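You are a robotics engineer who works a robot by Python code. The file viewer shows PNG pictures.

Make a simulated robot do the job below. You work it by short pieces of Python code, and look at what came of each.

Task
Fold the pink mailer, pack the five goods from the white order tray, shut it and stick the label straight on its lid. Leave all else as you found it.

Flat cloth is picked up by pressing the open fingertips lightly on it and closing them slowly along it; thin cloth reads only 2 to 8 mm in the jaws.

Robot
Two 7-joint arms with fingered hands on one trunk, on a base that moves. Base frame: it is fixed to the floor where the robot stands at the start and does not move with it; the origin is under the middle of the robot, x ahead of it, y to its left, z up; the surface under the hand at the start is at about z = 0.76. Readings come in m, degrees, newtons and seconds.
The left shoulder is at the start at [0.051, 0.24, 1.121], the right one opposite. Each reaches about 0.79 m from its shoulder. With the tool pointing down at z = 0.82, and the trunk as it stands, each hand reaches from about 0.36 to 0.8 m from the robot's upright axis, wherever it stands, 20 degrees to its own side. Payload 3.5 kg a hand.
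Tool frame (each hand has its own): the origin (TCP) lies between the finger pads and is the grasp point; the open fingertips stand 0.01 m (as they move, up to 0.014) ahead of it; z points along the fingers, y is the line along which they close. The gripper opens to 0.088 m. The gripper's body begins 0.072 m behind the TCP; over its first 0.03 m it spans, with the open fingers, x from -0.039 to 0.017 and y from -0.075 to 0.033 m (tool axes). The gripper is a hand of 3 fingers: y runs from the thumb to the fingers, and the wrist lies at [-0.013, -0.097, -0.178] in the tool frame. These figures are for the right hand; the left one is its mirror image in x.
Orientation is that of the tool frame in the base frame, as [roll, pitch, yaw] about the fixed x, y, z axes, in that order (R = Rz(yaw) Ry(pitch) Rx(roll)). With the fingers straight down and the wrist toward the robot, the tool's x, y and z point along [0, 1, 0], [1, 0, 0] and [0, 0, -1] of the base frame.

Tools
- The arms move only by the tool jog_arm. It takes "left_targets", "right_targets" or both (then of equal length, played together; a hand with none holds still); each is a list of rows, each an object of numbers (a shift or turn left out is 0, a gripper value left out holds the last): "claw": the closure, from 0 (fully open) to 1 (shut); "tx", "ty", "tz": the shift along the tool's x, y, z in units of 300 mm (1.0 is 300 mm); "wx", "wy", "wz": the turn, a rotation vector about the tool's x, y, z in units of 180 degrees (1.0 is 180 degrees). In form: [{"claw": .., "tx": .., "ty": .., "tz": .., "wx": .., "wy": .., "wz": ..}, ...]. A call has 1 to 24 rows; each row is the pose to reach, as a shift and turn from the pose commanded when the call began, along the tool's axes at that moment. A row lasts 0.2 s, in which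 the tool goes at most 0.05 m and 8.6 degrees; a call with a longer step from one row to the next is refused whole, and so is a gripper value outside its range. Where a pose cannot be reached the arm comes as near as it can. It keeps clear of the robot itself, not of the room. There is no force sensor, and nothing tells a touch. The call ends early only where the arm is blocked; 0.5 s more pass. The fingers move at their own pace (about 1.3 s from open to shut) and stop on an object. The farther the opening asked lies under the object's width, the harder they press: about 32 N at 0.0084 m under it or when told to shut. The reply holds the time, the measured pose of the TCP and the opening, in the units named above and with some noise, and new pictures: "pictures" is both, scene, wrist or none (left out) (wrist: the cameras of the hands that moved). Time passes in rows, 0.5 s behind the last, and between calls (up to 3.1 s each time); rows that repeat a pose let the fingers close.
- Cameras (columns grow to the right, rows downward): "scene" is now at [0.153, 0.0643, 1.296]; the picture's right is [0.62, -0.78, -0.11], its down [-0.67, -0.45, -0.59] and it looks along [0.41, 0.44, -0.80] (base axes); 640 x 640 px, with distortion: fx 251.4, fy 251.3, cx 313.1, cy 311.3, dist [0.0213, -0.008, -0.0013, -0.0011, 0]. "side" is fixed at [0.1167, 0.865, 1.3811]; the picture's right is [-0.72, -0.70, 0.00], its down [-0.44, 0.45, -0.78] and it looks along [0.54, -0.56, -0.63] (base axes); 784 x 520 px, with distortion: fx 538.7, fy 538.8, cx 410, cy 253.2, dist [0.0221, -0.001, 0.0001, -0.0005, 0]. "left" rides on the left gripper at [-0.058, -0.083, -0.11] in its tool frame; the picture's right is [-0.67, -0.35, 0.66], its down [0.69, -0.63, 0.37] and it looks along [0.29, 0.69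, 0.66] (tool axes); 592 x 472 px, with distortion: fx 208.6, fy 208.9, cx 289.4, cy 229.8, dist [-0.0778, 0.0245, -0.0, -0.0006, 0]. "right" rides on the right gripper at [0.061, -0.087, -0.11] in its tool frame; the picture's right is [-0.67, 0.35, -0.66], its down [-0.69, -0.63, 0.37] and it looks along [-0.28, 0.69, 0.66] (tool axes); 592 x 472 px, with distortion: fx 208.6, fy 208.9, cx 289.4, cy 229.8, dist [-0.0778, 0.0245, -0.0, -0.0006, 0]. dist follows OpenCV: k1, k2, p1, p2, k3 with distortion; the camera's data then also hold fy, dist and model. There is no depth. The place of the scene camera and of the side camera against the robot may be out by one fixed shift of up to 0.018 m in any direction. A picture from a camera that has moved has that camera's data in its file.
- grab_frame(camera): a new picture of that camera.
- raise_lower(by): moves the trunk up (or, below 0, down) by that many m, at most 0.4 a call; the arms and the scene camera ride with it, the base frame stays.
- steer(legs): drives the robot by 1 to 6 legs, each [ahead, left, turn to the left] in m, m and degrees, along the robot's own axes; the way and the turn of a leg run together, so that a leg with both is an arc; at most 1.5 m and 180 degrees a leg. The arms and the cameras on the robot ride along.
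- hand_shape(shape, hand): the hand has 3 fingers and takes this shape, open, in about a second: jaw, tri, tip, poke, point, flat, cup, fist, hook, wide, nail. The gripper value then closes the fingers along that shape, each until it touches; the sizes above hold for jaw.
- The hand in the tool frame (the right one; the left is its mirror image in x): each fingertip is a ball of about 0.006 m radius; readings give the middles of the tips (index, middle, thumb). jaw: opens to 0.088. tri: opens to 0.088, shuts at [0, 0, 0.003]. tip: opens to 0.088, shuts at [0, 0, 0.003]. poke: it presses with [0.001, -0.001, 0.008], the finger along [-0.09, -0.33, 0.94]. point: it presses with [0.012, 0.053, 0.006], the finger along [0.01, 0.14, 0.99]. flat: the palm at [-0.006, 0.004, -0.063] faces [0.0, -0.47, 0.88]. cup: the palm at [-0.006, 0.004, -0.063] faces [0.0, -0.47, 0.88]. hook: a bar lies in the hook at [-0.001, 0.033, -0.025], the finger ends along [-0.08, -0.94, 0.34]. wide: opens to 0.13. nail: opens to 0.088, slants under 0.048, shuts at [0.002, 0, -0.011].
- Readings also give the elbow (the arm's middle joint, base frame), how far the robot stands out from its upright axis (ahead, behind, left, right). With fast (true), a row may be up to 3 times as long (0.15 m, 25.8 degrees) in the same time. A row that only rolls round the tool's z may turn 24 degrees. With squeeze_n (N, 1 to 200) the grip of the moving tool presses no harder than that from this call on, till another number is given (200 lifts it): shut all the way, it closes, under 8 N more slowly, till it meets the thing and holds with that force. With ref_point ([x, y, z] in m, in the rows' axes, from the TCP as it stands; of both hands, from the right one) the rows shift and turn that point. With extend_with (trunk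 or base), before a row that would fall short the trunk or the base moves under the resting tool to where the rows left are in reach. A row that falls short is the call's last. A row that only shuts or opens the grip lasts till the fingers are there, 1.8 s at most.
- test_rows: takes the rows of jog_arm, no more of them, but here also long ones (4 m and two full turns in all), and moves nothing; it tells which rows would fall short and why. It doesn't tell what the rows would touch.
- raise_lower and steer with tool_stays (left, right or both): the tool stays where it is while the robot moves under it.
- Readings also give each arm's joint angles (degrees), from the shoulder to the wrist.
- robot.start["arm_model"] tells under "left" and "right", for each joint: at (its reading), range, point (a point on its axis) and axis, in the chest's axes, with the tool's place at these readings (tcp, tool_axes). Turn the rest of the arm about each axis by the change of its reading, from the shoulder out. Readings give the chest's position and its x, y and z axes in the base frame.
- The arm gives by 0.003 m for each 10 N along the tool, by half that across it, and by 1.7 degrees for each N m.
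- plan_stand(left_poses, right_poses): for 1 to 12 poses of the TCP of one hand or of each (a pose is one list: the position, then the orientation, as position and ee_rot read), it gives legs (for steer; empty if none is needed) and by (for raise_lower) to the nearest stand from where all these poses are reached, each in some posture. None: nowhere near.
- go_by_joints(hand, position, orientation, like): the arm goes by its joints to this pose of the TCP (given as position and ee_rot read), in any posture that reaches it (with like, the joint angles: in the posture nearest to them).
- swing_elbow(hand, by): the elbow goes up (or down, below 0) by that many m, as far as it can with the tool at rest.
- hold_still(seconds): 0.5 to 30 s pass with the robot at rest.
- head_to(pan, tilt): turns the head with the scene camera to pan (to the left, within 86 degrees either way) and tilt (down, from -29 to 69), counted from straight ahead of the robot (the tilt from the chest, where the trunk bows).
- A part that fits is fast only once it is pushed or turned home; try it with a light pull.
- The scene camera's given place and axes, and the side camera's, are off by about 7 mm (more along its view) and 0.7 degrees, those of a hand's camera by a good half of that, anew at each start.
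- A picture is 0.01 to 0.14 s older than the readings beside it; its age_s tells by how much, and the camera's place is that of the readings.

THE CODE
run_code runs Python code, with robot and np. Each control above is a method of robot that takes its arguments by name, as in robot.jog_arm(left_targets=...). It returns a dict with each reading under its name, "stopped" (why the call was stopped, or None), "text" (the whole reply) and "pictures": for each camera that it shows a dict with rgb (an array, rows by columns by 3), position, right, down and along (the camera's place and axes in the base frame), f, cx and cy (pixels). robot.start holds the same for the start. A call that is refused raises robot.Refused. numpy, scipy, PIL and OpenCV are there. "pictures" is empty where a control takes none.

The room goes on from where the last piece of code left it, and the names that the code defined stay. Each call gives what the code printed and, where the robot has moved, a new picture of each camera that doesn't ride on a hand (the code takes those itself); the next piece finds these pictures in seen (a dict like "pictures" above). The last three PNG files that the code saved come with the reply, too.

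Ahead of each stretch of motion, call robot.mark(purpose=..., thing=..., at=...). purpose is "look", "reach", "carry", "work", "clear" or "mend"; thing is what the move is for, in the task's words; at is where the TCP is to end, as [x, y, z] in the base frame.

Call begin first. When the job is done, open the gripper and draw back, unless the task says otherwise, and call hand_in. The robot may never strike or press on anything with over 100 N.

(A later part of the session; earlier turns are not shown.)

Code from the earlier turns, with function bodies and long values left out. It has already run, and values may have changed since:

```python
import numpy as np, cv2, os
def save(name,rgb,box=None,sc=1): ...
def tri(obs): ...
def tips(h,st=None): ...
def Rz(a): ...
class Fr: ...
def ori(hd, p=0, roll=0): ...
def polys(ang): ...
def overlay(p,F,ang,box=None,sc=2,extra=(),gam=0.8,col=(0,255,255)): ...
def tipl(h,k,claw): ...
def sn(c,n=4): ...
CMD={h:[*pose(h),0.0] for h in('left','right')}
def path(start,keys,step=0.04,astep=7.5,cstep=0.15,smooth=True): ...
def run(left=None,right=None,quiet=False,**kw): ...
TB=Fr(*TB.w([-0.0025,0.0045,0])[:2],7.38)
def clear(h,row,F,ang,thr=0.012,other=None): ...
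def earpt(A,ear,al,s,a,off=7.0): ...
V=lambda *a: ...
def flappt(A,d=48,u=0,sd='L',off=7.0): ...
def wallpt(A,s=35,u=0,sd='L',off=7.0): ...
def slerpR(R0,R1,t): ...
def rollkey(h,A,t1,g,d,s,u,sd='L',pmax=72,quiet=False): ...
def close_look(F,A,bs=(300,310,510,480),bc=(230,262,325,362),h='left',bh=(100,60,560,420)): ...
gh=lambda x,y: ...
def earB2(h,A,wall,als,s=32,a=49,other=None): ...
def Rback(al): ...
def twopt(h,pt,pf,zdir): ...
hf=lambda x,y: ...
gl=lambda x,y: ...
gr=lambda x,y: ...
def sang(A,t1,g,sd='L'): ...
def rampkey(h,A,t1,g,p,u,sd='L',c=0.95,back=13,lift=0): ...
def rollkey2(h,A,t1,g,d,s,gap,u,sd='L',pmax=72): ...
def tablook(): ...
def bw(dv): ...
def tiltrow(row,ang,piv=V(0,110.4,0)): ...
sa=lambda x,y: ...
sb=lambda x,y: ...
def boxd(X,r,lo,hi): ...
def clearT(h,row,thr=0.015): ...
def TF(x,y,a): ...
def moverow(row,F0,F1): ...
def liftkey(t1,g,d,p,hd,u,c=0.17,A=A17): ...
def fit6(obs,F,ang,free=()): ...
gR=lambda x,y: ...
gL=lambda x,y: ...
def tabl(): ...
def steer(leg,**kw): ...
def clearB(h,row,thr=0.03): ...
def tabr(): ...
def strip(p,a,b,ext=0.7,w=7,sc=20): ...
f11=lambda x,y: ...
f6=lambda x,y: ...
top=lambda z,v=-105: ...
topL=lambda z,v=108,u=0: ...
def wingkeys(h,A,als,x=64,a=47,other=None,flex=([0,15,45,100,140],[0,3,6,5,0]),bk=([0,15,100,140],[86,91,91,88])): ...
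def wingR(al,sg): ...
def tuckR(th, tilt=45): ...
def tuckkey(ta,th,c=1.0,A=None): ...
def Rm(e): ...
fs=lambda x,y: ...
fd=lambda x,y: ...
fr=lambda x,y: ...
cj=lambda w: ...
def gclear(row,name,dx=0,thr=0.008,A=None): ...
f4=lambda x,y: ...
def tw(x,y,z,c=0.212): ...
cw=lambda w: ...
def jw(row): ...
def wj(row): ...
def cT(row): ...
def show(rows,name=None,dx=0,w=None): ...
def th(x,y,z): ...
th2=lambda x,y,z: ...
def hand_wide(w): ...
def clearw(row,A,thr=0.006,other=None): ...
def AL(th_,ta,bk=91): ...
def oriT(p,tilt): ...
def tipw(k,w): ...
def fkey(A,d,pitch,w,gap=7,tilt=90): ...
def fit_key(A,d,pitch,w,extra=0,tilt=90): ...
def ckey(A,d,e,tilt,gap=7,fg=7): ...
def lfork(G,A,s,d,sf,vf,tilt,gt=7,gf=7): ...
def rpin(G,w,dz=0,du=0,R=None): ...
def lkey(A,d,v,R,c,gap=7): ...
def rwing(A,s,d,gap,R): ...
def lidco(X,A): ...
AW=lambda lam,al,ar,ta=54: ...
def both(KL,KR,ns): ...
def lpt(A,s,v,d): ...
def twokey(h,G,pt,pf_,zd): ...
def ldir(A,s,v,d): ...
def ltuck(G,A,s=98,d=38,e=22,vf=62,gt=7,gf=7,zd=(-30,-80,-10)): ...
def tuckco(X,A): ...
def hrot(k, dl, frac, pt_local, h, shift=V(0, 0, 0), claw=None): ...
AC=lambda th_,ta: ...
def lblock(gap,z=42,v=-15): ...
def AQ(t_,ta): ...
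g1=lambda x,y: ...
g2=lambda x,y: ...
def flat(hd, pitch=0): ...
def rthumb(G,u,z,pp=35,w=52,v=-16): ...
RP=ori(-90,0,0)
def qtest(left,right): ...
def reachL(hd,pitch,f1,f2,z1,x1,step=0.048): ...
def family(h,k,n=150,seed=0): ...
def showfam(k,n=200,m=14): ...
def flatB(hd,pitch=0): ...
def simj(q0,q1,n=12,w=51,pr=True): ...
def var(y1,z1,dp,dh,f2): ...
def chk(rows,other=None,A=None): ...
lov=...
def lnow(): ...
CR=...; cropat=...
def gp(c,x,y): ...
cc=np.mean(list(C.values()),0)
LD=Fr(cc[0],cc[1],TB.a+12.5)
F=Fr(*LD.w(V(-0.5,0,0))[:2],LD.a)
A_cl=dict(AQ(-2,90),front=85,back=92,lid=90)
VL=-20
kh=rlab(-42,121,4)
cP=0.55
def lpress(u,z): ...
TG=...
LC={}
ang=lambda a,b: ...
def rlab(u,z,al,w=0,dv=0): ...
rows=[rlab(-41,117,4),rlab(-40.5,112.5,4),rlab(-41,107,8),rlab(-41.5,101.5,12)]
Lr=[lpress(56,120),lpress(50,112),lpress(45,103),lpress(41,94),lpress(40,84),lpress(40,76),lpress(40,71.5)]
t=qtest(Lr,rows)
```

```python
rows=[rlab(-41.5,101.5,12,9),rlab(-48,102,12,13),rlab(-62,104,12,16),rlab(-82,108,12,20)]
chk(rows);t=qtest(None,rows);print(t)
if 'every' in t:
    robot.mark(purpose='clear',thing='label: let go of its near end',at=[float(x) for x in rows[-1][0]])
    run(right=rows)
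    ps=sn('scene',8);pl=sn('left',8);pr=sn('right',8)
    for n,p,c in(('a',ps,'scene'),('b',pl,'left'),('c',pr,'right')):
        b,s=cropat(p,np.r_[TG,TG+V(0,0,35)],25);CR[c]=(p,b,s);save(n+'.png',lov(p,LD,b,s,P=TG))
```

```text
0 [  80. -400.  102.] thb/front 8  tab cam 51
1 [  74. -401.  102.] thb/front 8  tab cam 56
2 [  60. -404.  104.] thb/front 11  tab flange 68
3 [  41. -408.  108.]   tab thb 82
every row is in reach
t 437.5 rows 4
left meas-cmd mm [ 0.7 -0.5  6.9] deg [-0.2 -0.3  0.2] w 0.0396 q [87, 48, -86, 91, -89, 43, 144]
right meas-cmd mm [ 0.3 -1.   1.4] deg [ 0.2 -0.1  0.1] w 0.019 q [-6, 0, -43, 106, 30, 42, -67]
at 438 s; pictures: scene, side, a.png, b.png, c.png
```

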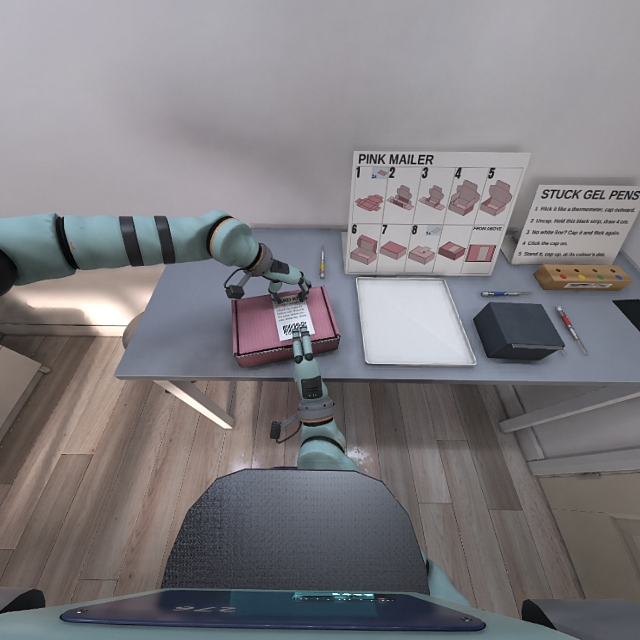

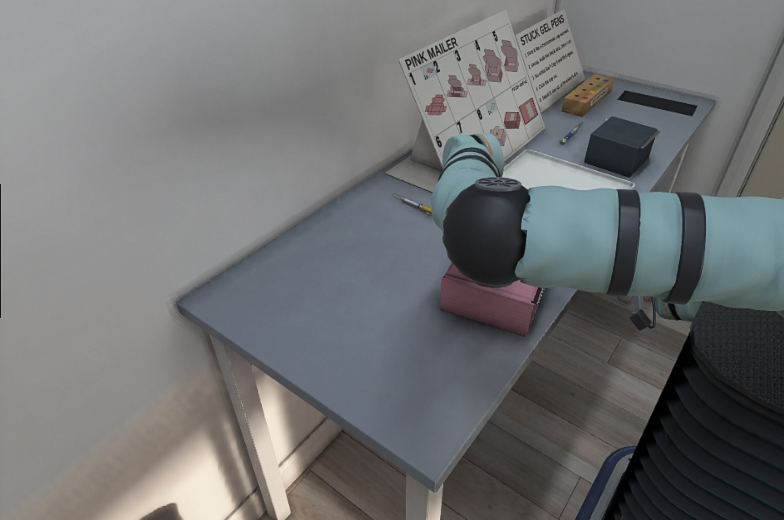

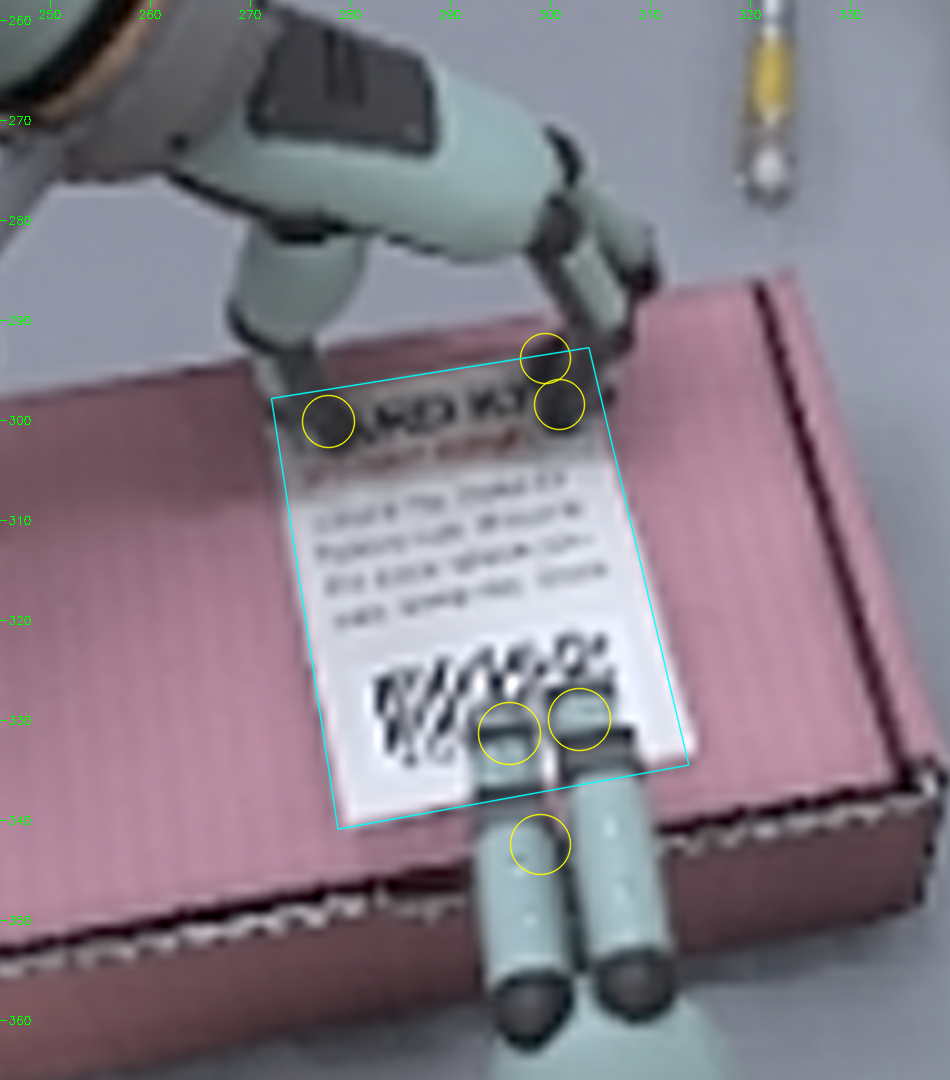

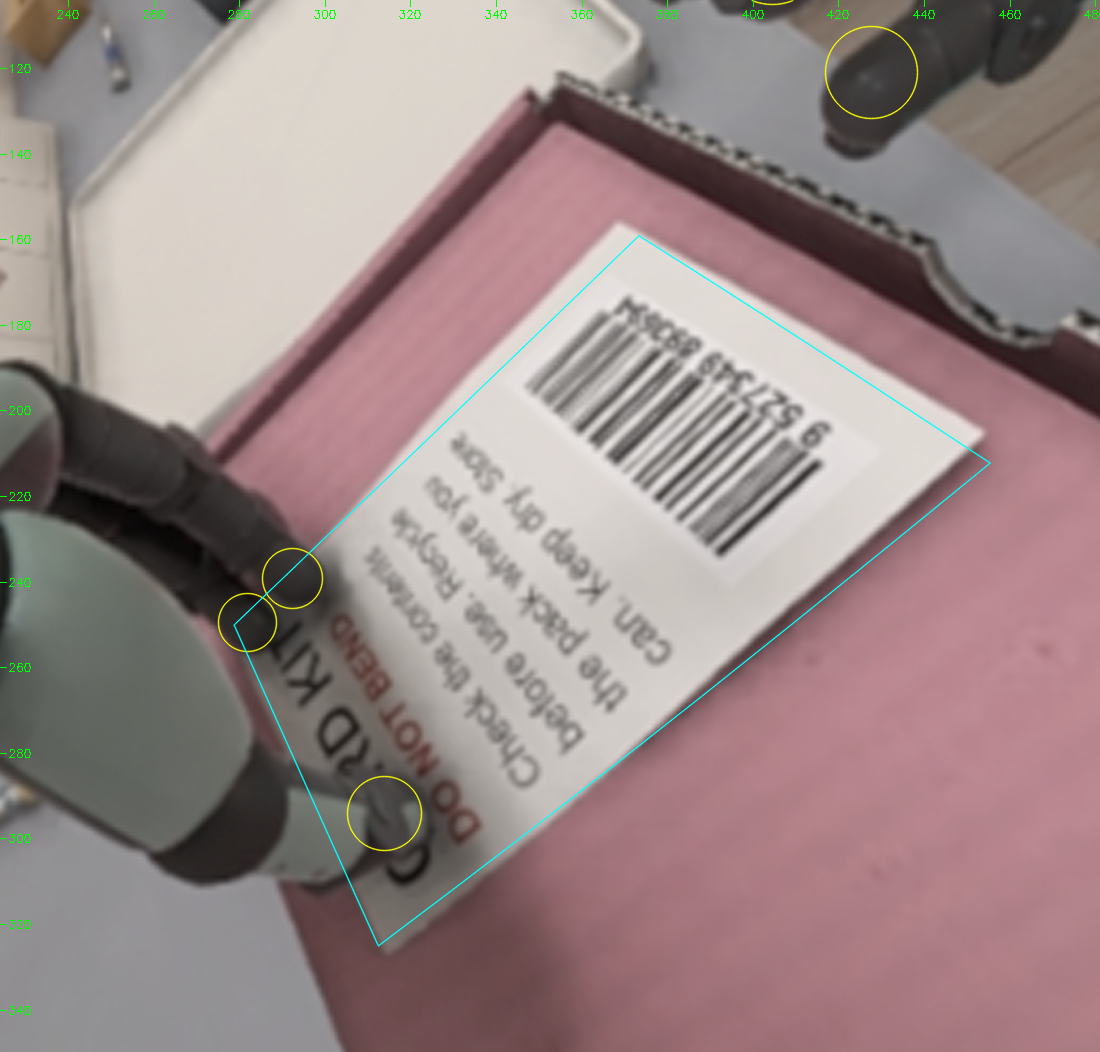

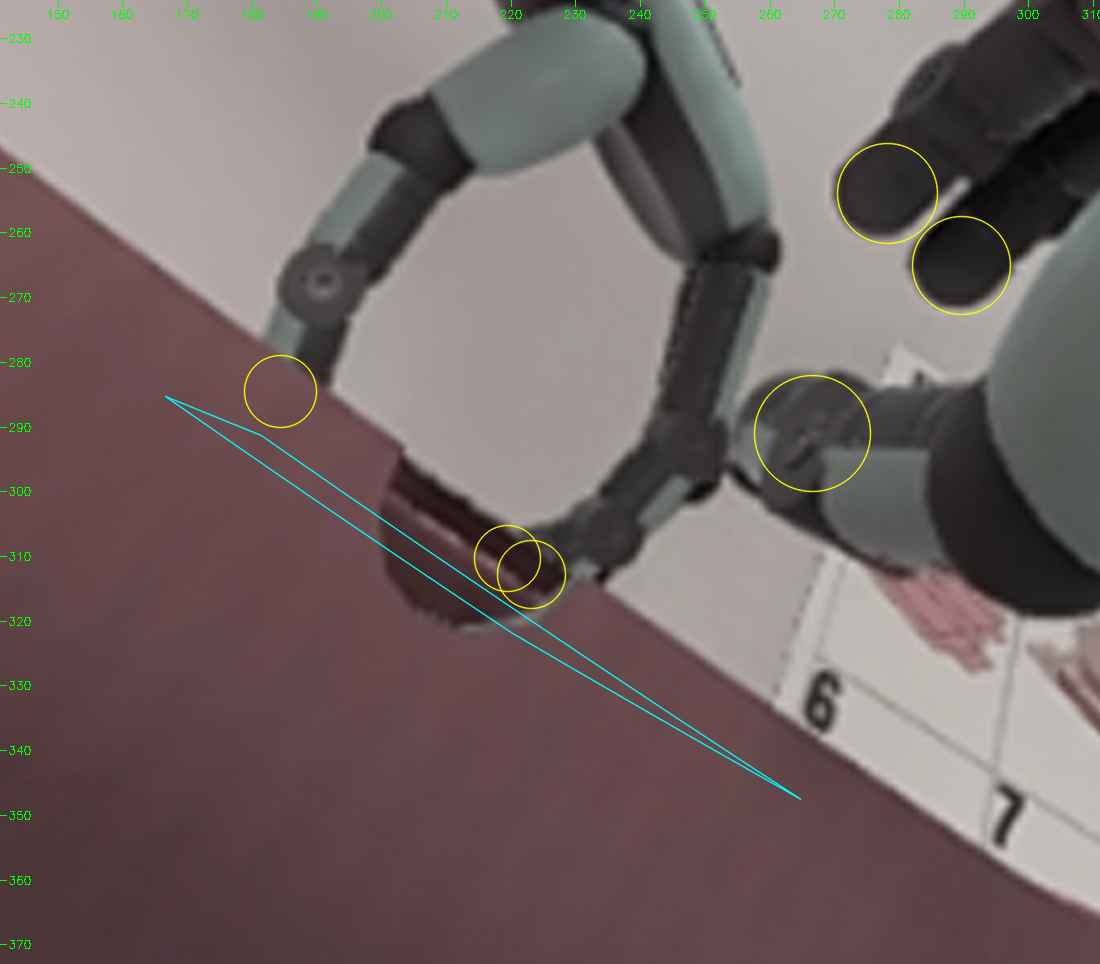

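```python
zc=lambda u:76.8+(u-40)*0.037
Lr=[]
for u0,u1 in((40,12),(12,-15),(-15,-43)):
    Lr+=[lpress(u0-3,zc(u0)+6),lpress(u1+3,zc(u1)+7),lpress(u1,zc(u1)-3.8),lpress(u1,zc(u1)-4.2)]
kr=tuple(CMD['right']);Re=TB.R@flat(4,12)
Rr=path(kr,[(TB.w(V(18,-455,130)),slerpR(kr[1],Re,0.3),0.6),(TB.w(V(-15,-620,160)),Re,0.0)],step=0.036,cstep=0.14)
for i,l_ in enumerate(Lr):
    r_=Rr[min(i,len(Rr)-1)];print(i,clearw(r_,A_cl,0.02,other=l_),clearT('right',wj(r_),0.02),'|',clear('left',l_,F,A_cl,0.006))
t=qtest(Lr,Rr);print(len(Rr),t)
if 'every' in t:
    robot.mark(purpose='work',thing='label: press it onto the lid',at=[float(x) for x in Lr[-1][0]])
    run(left=Lr,right=Rr)
    print(np.round(LD.l(tips('left'))*1000,1))
    ps=sn('scene',8);pl=sn('left',8)
    for n,p,c in(('a',ps,'scene'),('b',pl,'left')):
        b,s=cropat(p,np.r_[TG,TG+V(0,0,35)],25);CR[c]=(p,b,s);save(n+'.png',lov(p,LD,b,s,P=TG))
```

```text
0   | 
1   | 
2   | idx/lid -2, mid/lid -3, thb/lid -2
3   | idx/lid -2, mid/lid -3, thb/lid -2
4   | 
5   | 
6   | idx/lid -2, mid/lid -3, thb/lid -2
7   | idx/lid -2, mid/lid -3, thb/lid -2
8   | 
9   | 
10   | idx/lid -2, mid/lid -3, thb/lid -2
11   | idx/lid -2, mid/lid -3, thb/lid -2
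7 every row is in reach
t 440.6 rows 12
left meas-cmd mm [ 1.2 -1.8  6.3] deg [-0.2 -0.4  0.2] w 0.0399 q [85, 51, -87, 110, -112, 41, 172]
right meas-cmd mm [-0.1 -1.8  0.4] deg [ 0.  -0.2 -0.1] w 0.1298 q [-26, 27, -24, 135, 41, 39, -58]
[[-47.7 -48.5  75. ]
 [-34.2 -48.   75.9]
 [-42.9   4.3  76.4]]
at 441 s; pictures: scene, side, a.png, b.png
```

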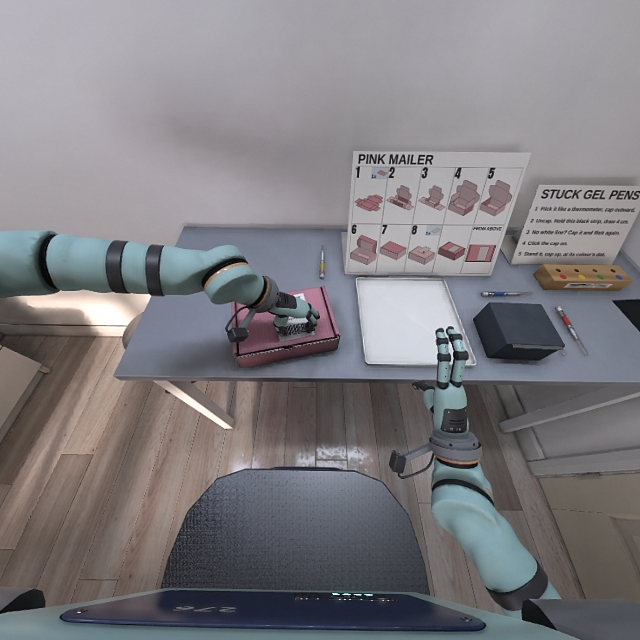

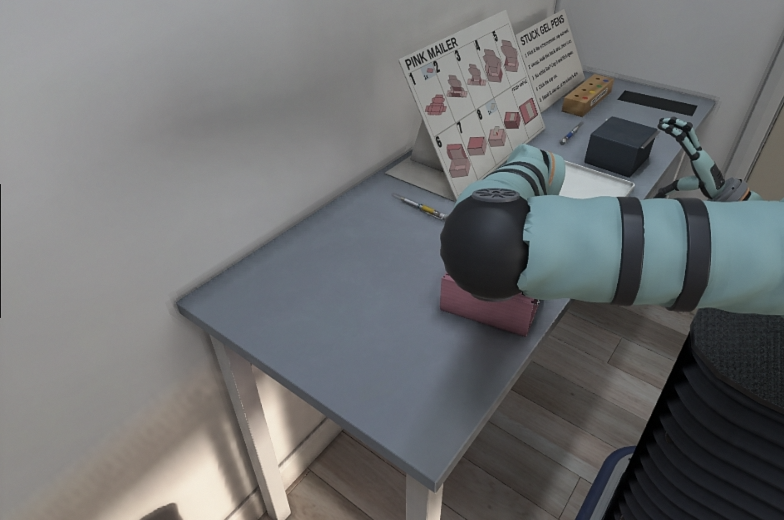

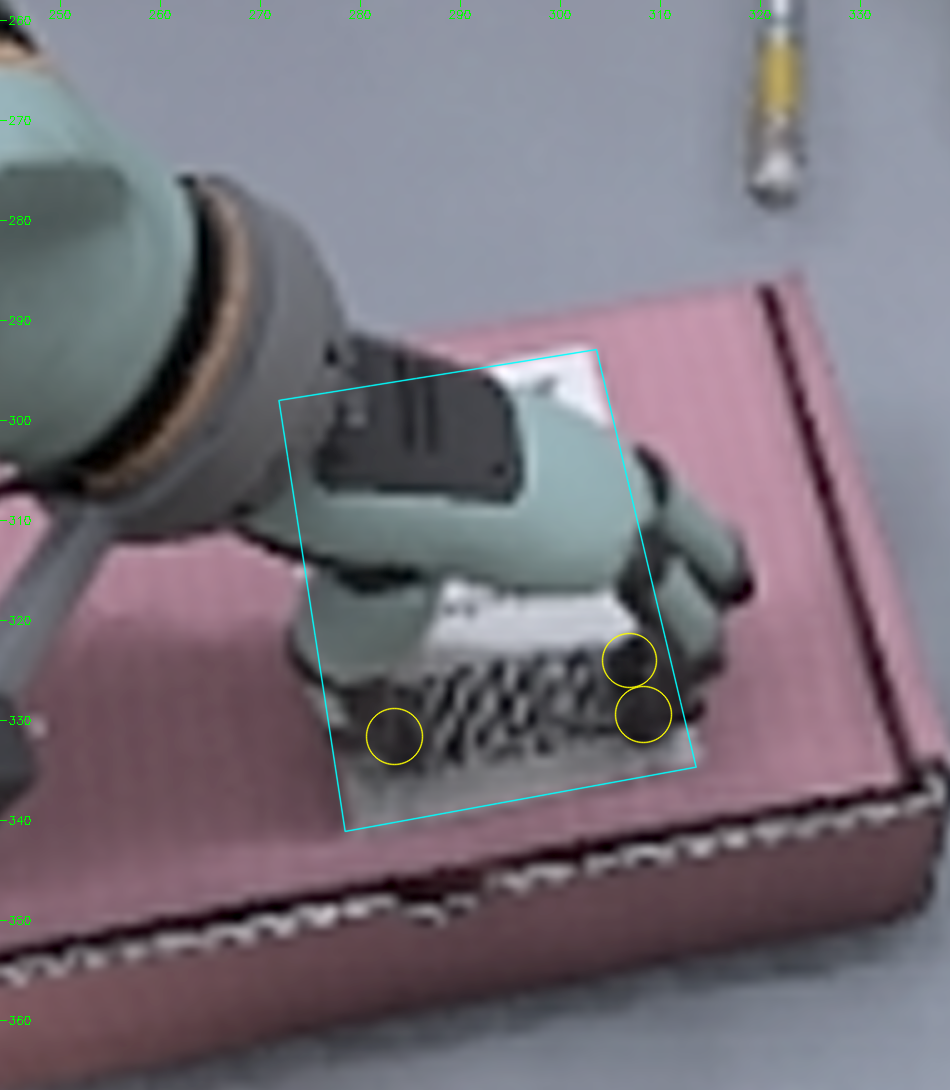

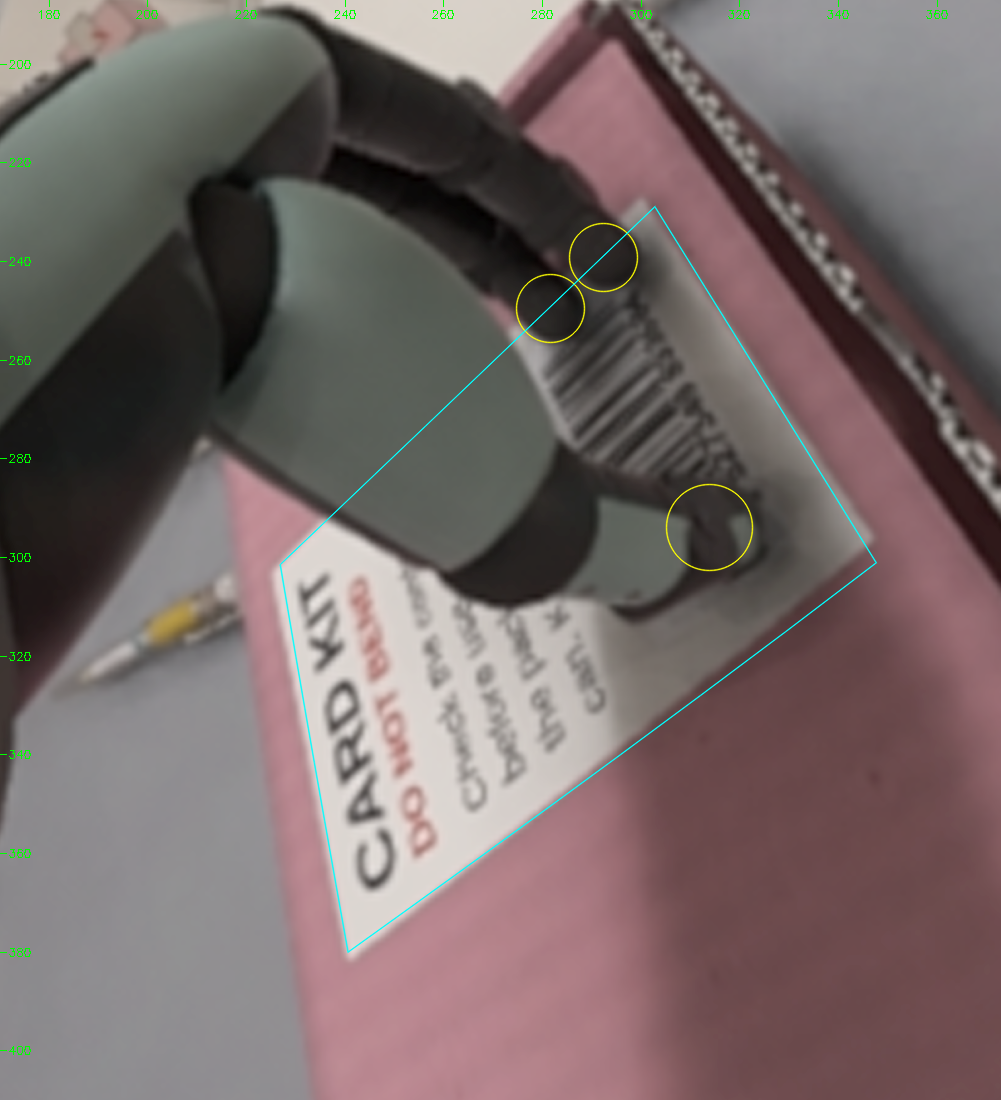

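```python
kl=tuple(CMD['left']);Rl=TB.R@ori(-35,25,0)
Lr=path(kl,[(kl[0]+LD.R@V(1,2,16),kl[1],cP,0.016),(kl[0]+LD.R@V(2,45,60),slerpR(kl[1],Rl,0.3),0.3),(TB.w(V(50,-165,170)),Rl,0.0)],step=0.036)
for i,l_ in enumerate(Lr): print(i,np.round(TB.l(l_[0])*1000),clear('left',l_,F,A_cl,0.02))
t=qtest(Lr,None);print(t)
if 'every' in t:
    robot.mark(purpose='clear',thing='mailer and label',at=[float(x) for x in Lr[-1][0]])
    run(left=Lr)
    ps=sn('scene',8);pl=sn('left',8);pd=sn('side',8)
    for n,p,c in(('a',ps,'scene'),('b',pl,'left'),('c',pd,'side')):
        b,s=cropat(p,F.w(np.concatenate(list(polys(A_cl).values()))),15);CR[c]=(p,b,s)
        try: save(n+'.png',overlay(p,F,None,b,s,gam=0.85))
        except Exception as e: print(c,e);save(n+'.png',p['rgb'],None,2)
```

```text
0 [  78. -398.   87.] idx/lid 12, mid/lid 11, thb/lid 12
1 [  76. -385.  108.] 
2 [  71. -360.  130.] 
3 [  67. -335.  141.] 
4 [  63. -307.  150.] 
5 [  60. -276.  158.] 
6 [  56. -242.  164.] 
7 [  53. -205.  169.] 
8 [  50. -165.  170.] 
every row is in reach
t 442.8 rows 9
left meas-cmd mm [-1.3 -0.6  0.9] deg [ 0.4 -0.2  0.1] w 0.0854 q [0, 48, 15, 139, -135, 69, 158]
right meas-cmd mm [ 0.2 -0.6  0.7] deg [ 0.  -0.2 -0.1] w 0.1298 q [-26, 27, -24, 135, 41, 38, -58]
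at 443 s; pictures: scene, side, a.png, b.png, c.png
```

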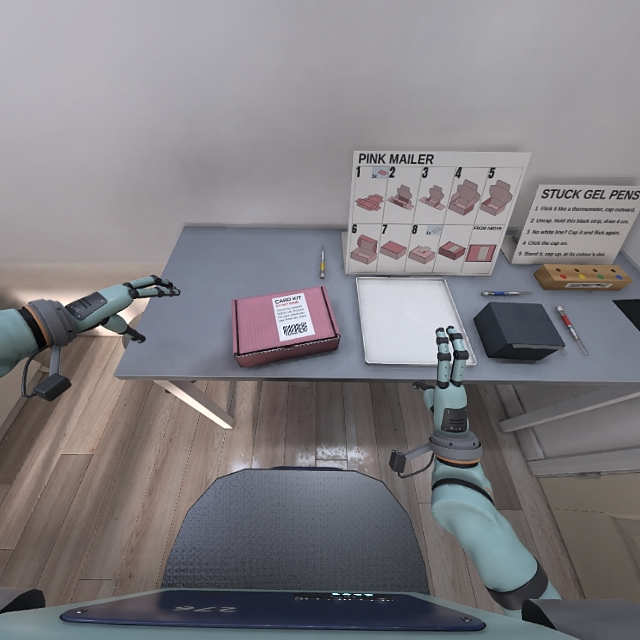

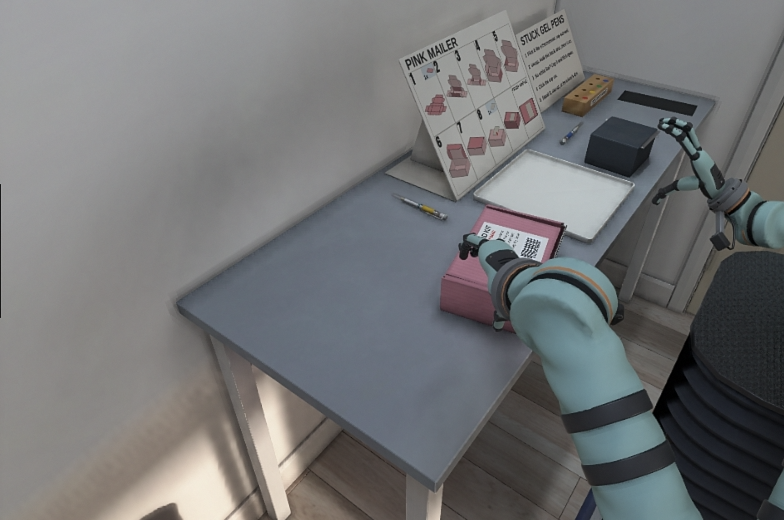

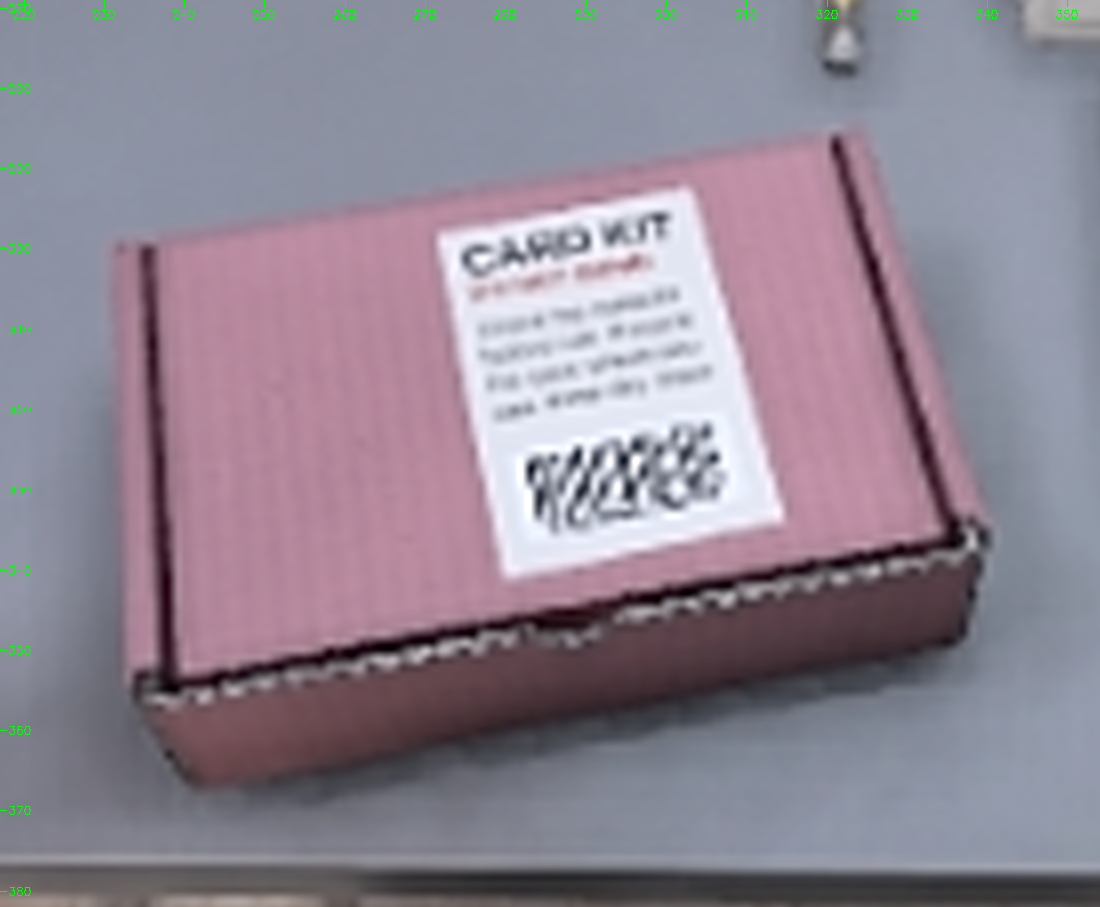

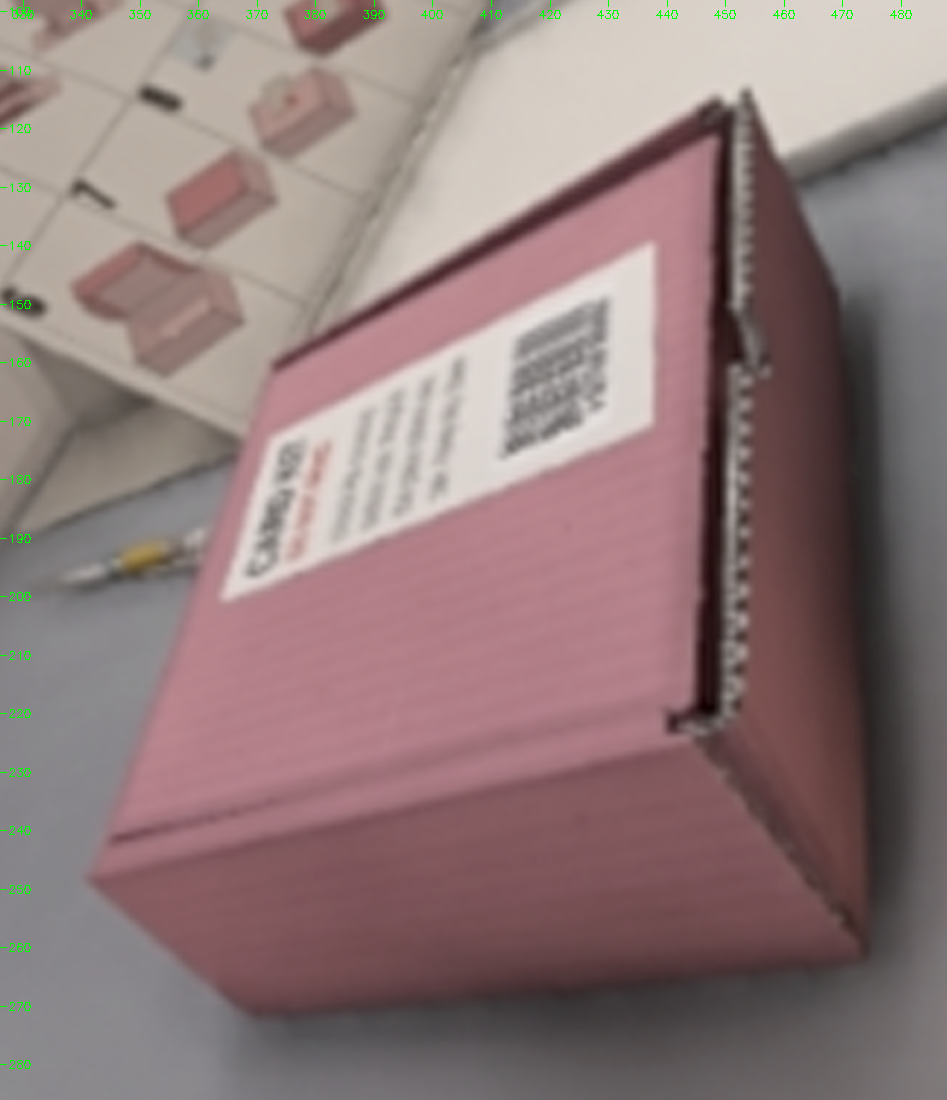

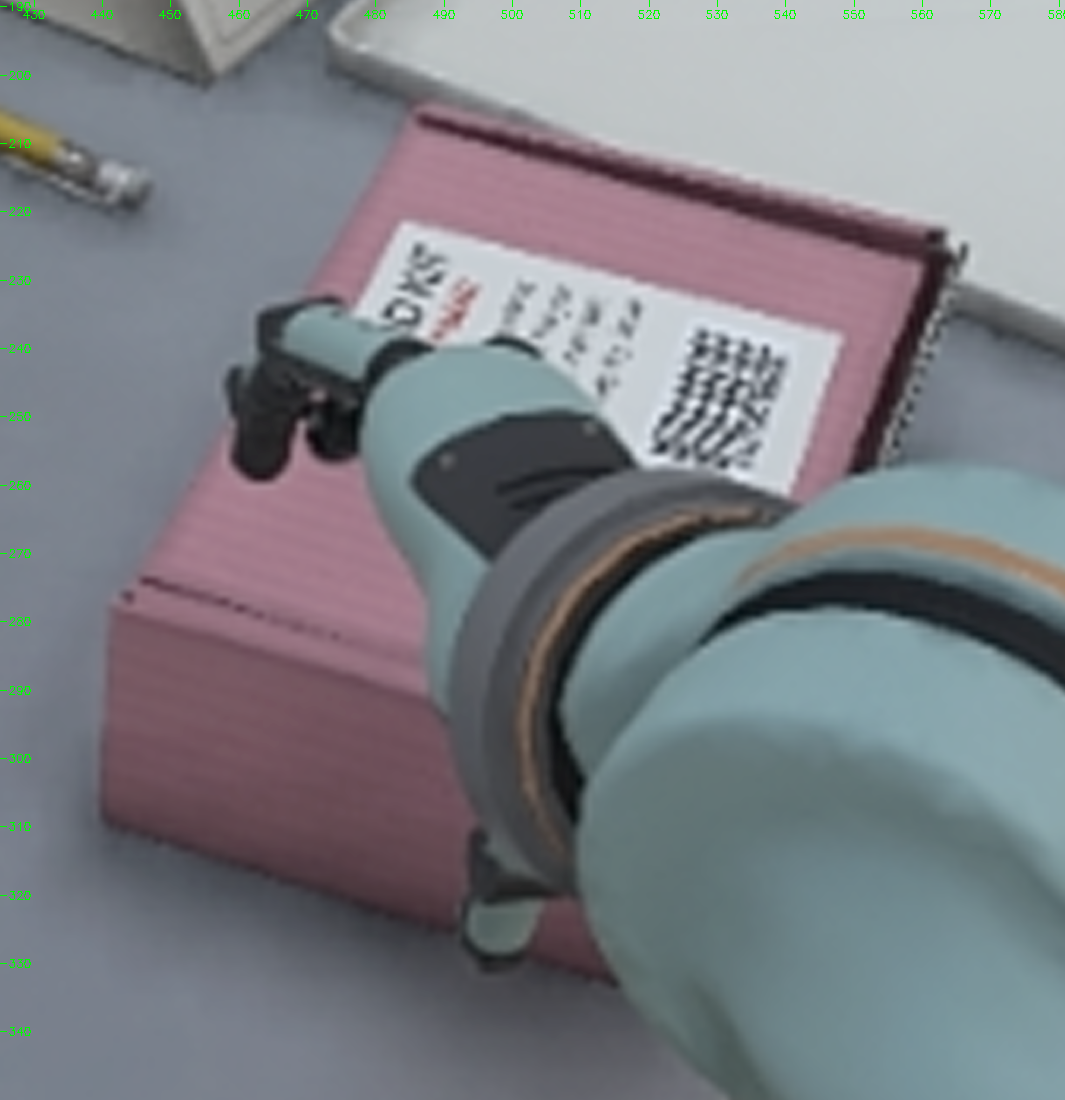

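```python
M={}
for n,o in {'lFL':[gp('scene',437,234),gp('left',221,601)],'lFR':[gp('scene',692,186),gp('left',270,436)],'lNR':[gp('scene',784,521),gp('left',655,241)],'lNL':[gp('scene',505,579),gp('left',653,424)],
            'BL':[gp('scene',154,246),gp('left',112,838)],'BR':[gp('scene',830,135),gp('left',274,372)],'FR':[gp('scene',943,531),gp('left',718,136)],'wallR':[gp('scene',985,538),gp('left',747,92)],'wallL':[gp('scene',148,700),gp('left',725,728)],'botL':[gp('scene',192,786),gp('left',868,955)],'botR':[gp('scene',962,642),gp('left',838,290)]}.items():
    X,res=tri(o);M[n]=LD.l(X)*1000;print(n,np.round(M[n],1),res)
print('label sides',ang(M['lFL'],M['lNL']),ang(M['lFR'],M['lNR']),'ends',round(ang(M['lFL'],M['lFR'])-90,1),round(ang(M['lNL'],M['lNR'])-90,1),'lid back',round(ang(M['BL'],M['BR'])-90,1),'lid right',ang(M['BR'],M['FR']))
s0=robot.start['pictures']['side']['rgb'];s1=sn('side',8)['rgb']
save('a.png',np.vstack([s0[0:260,370:740],s1[0:260,370:740]]),None,2.4)
```

```text
lFL [54.  19.7 70.8] [[0.1, 0.2], [-0.3, 0.0]]
lFR [ 56.6 -56.4  70.8] [[0.1, 0.2], [-0.3, 0.0]]
lNR [-57.1 -59.6  66.1] [[0.0, 0.1], [-0.2, 0.0]]
lNL [-59.7  15.8  66.4] [[0.0, 0.3], [-0.5, 0.0]]
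BL [ 66.7 100.1  69.6] [[0.1, 0.2], [-0.4, -0.0]]
BR [  68.3 -101.3   69.1] [[0.1, 0.4], [-0.5, 0.0]]
FR [ -68.5 -101.    63.5] [[0.1, 0.6], [-1.0, 0.2]]
wallR [ -75.3 -110.7   66.2] [[0.2, 1.0], [-1.8, 0.3]]
wallL [-75.6 108.2  66.7] [[0.0, 0.4], [-0.9, -0.1]]
botL [-72.  111.6   2.1] [[0.0, 0.5], [-1.2, -0.2]]
botR [ -70.6 -111.5   -2.1] [[0.0, 0.1], [-0.1, 0.0]]
label sides 1.92 1.63 ends 2.0 2.0 lid back 0.5 lid right -0.13
at 443 s; pictures: a.png
```

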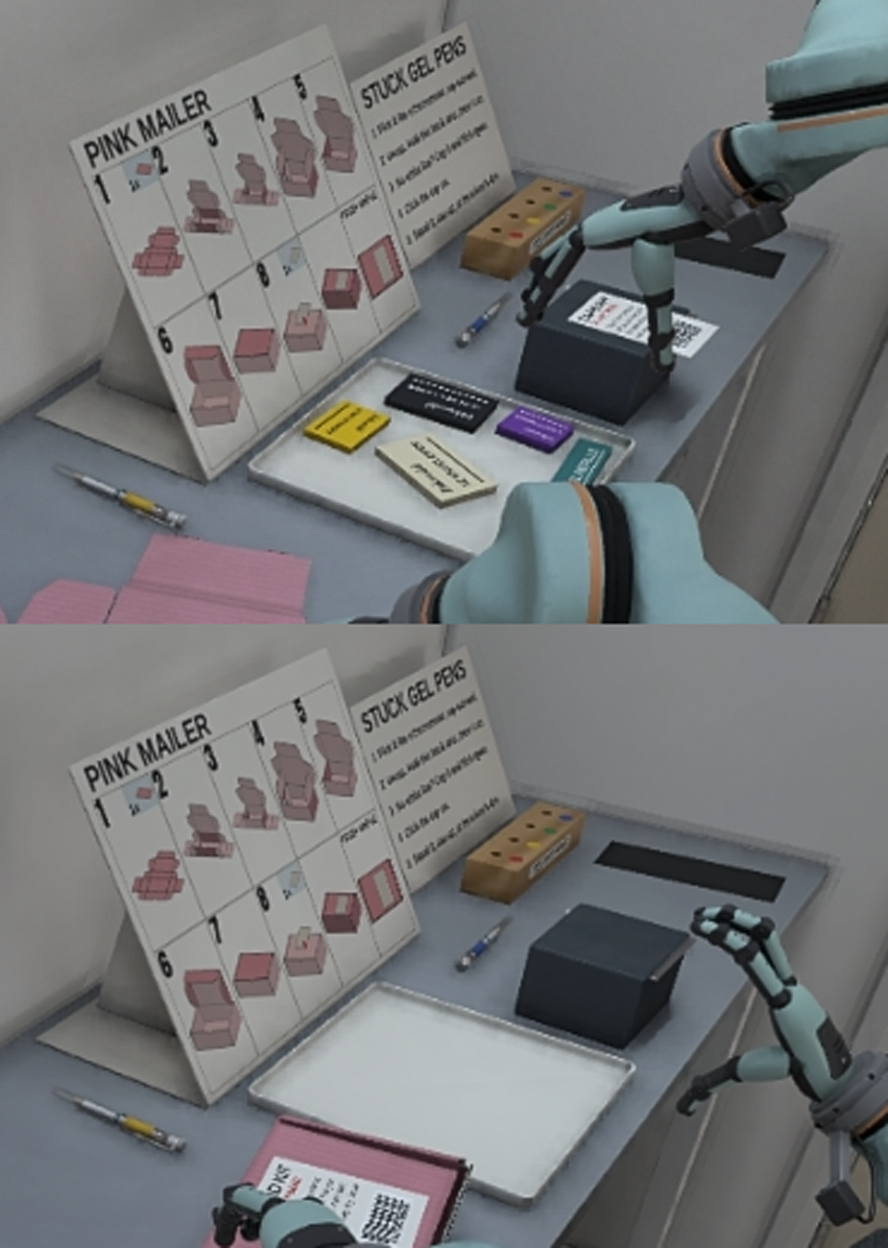

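Request:
hand_in()

```text
Handed in.
```

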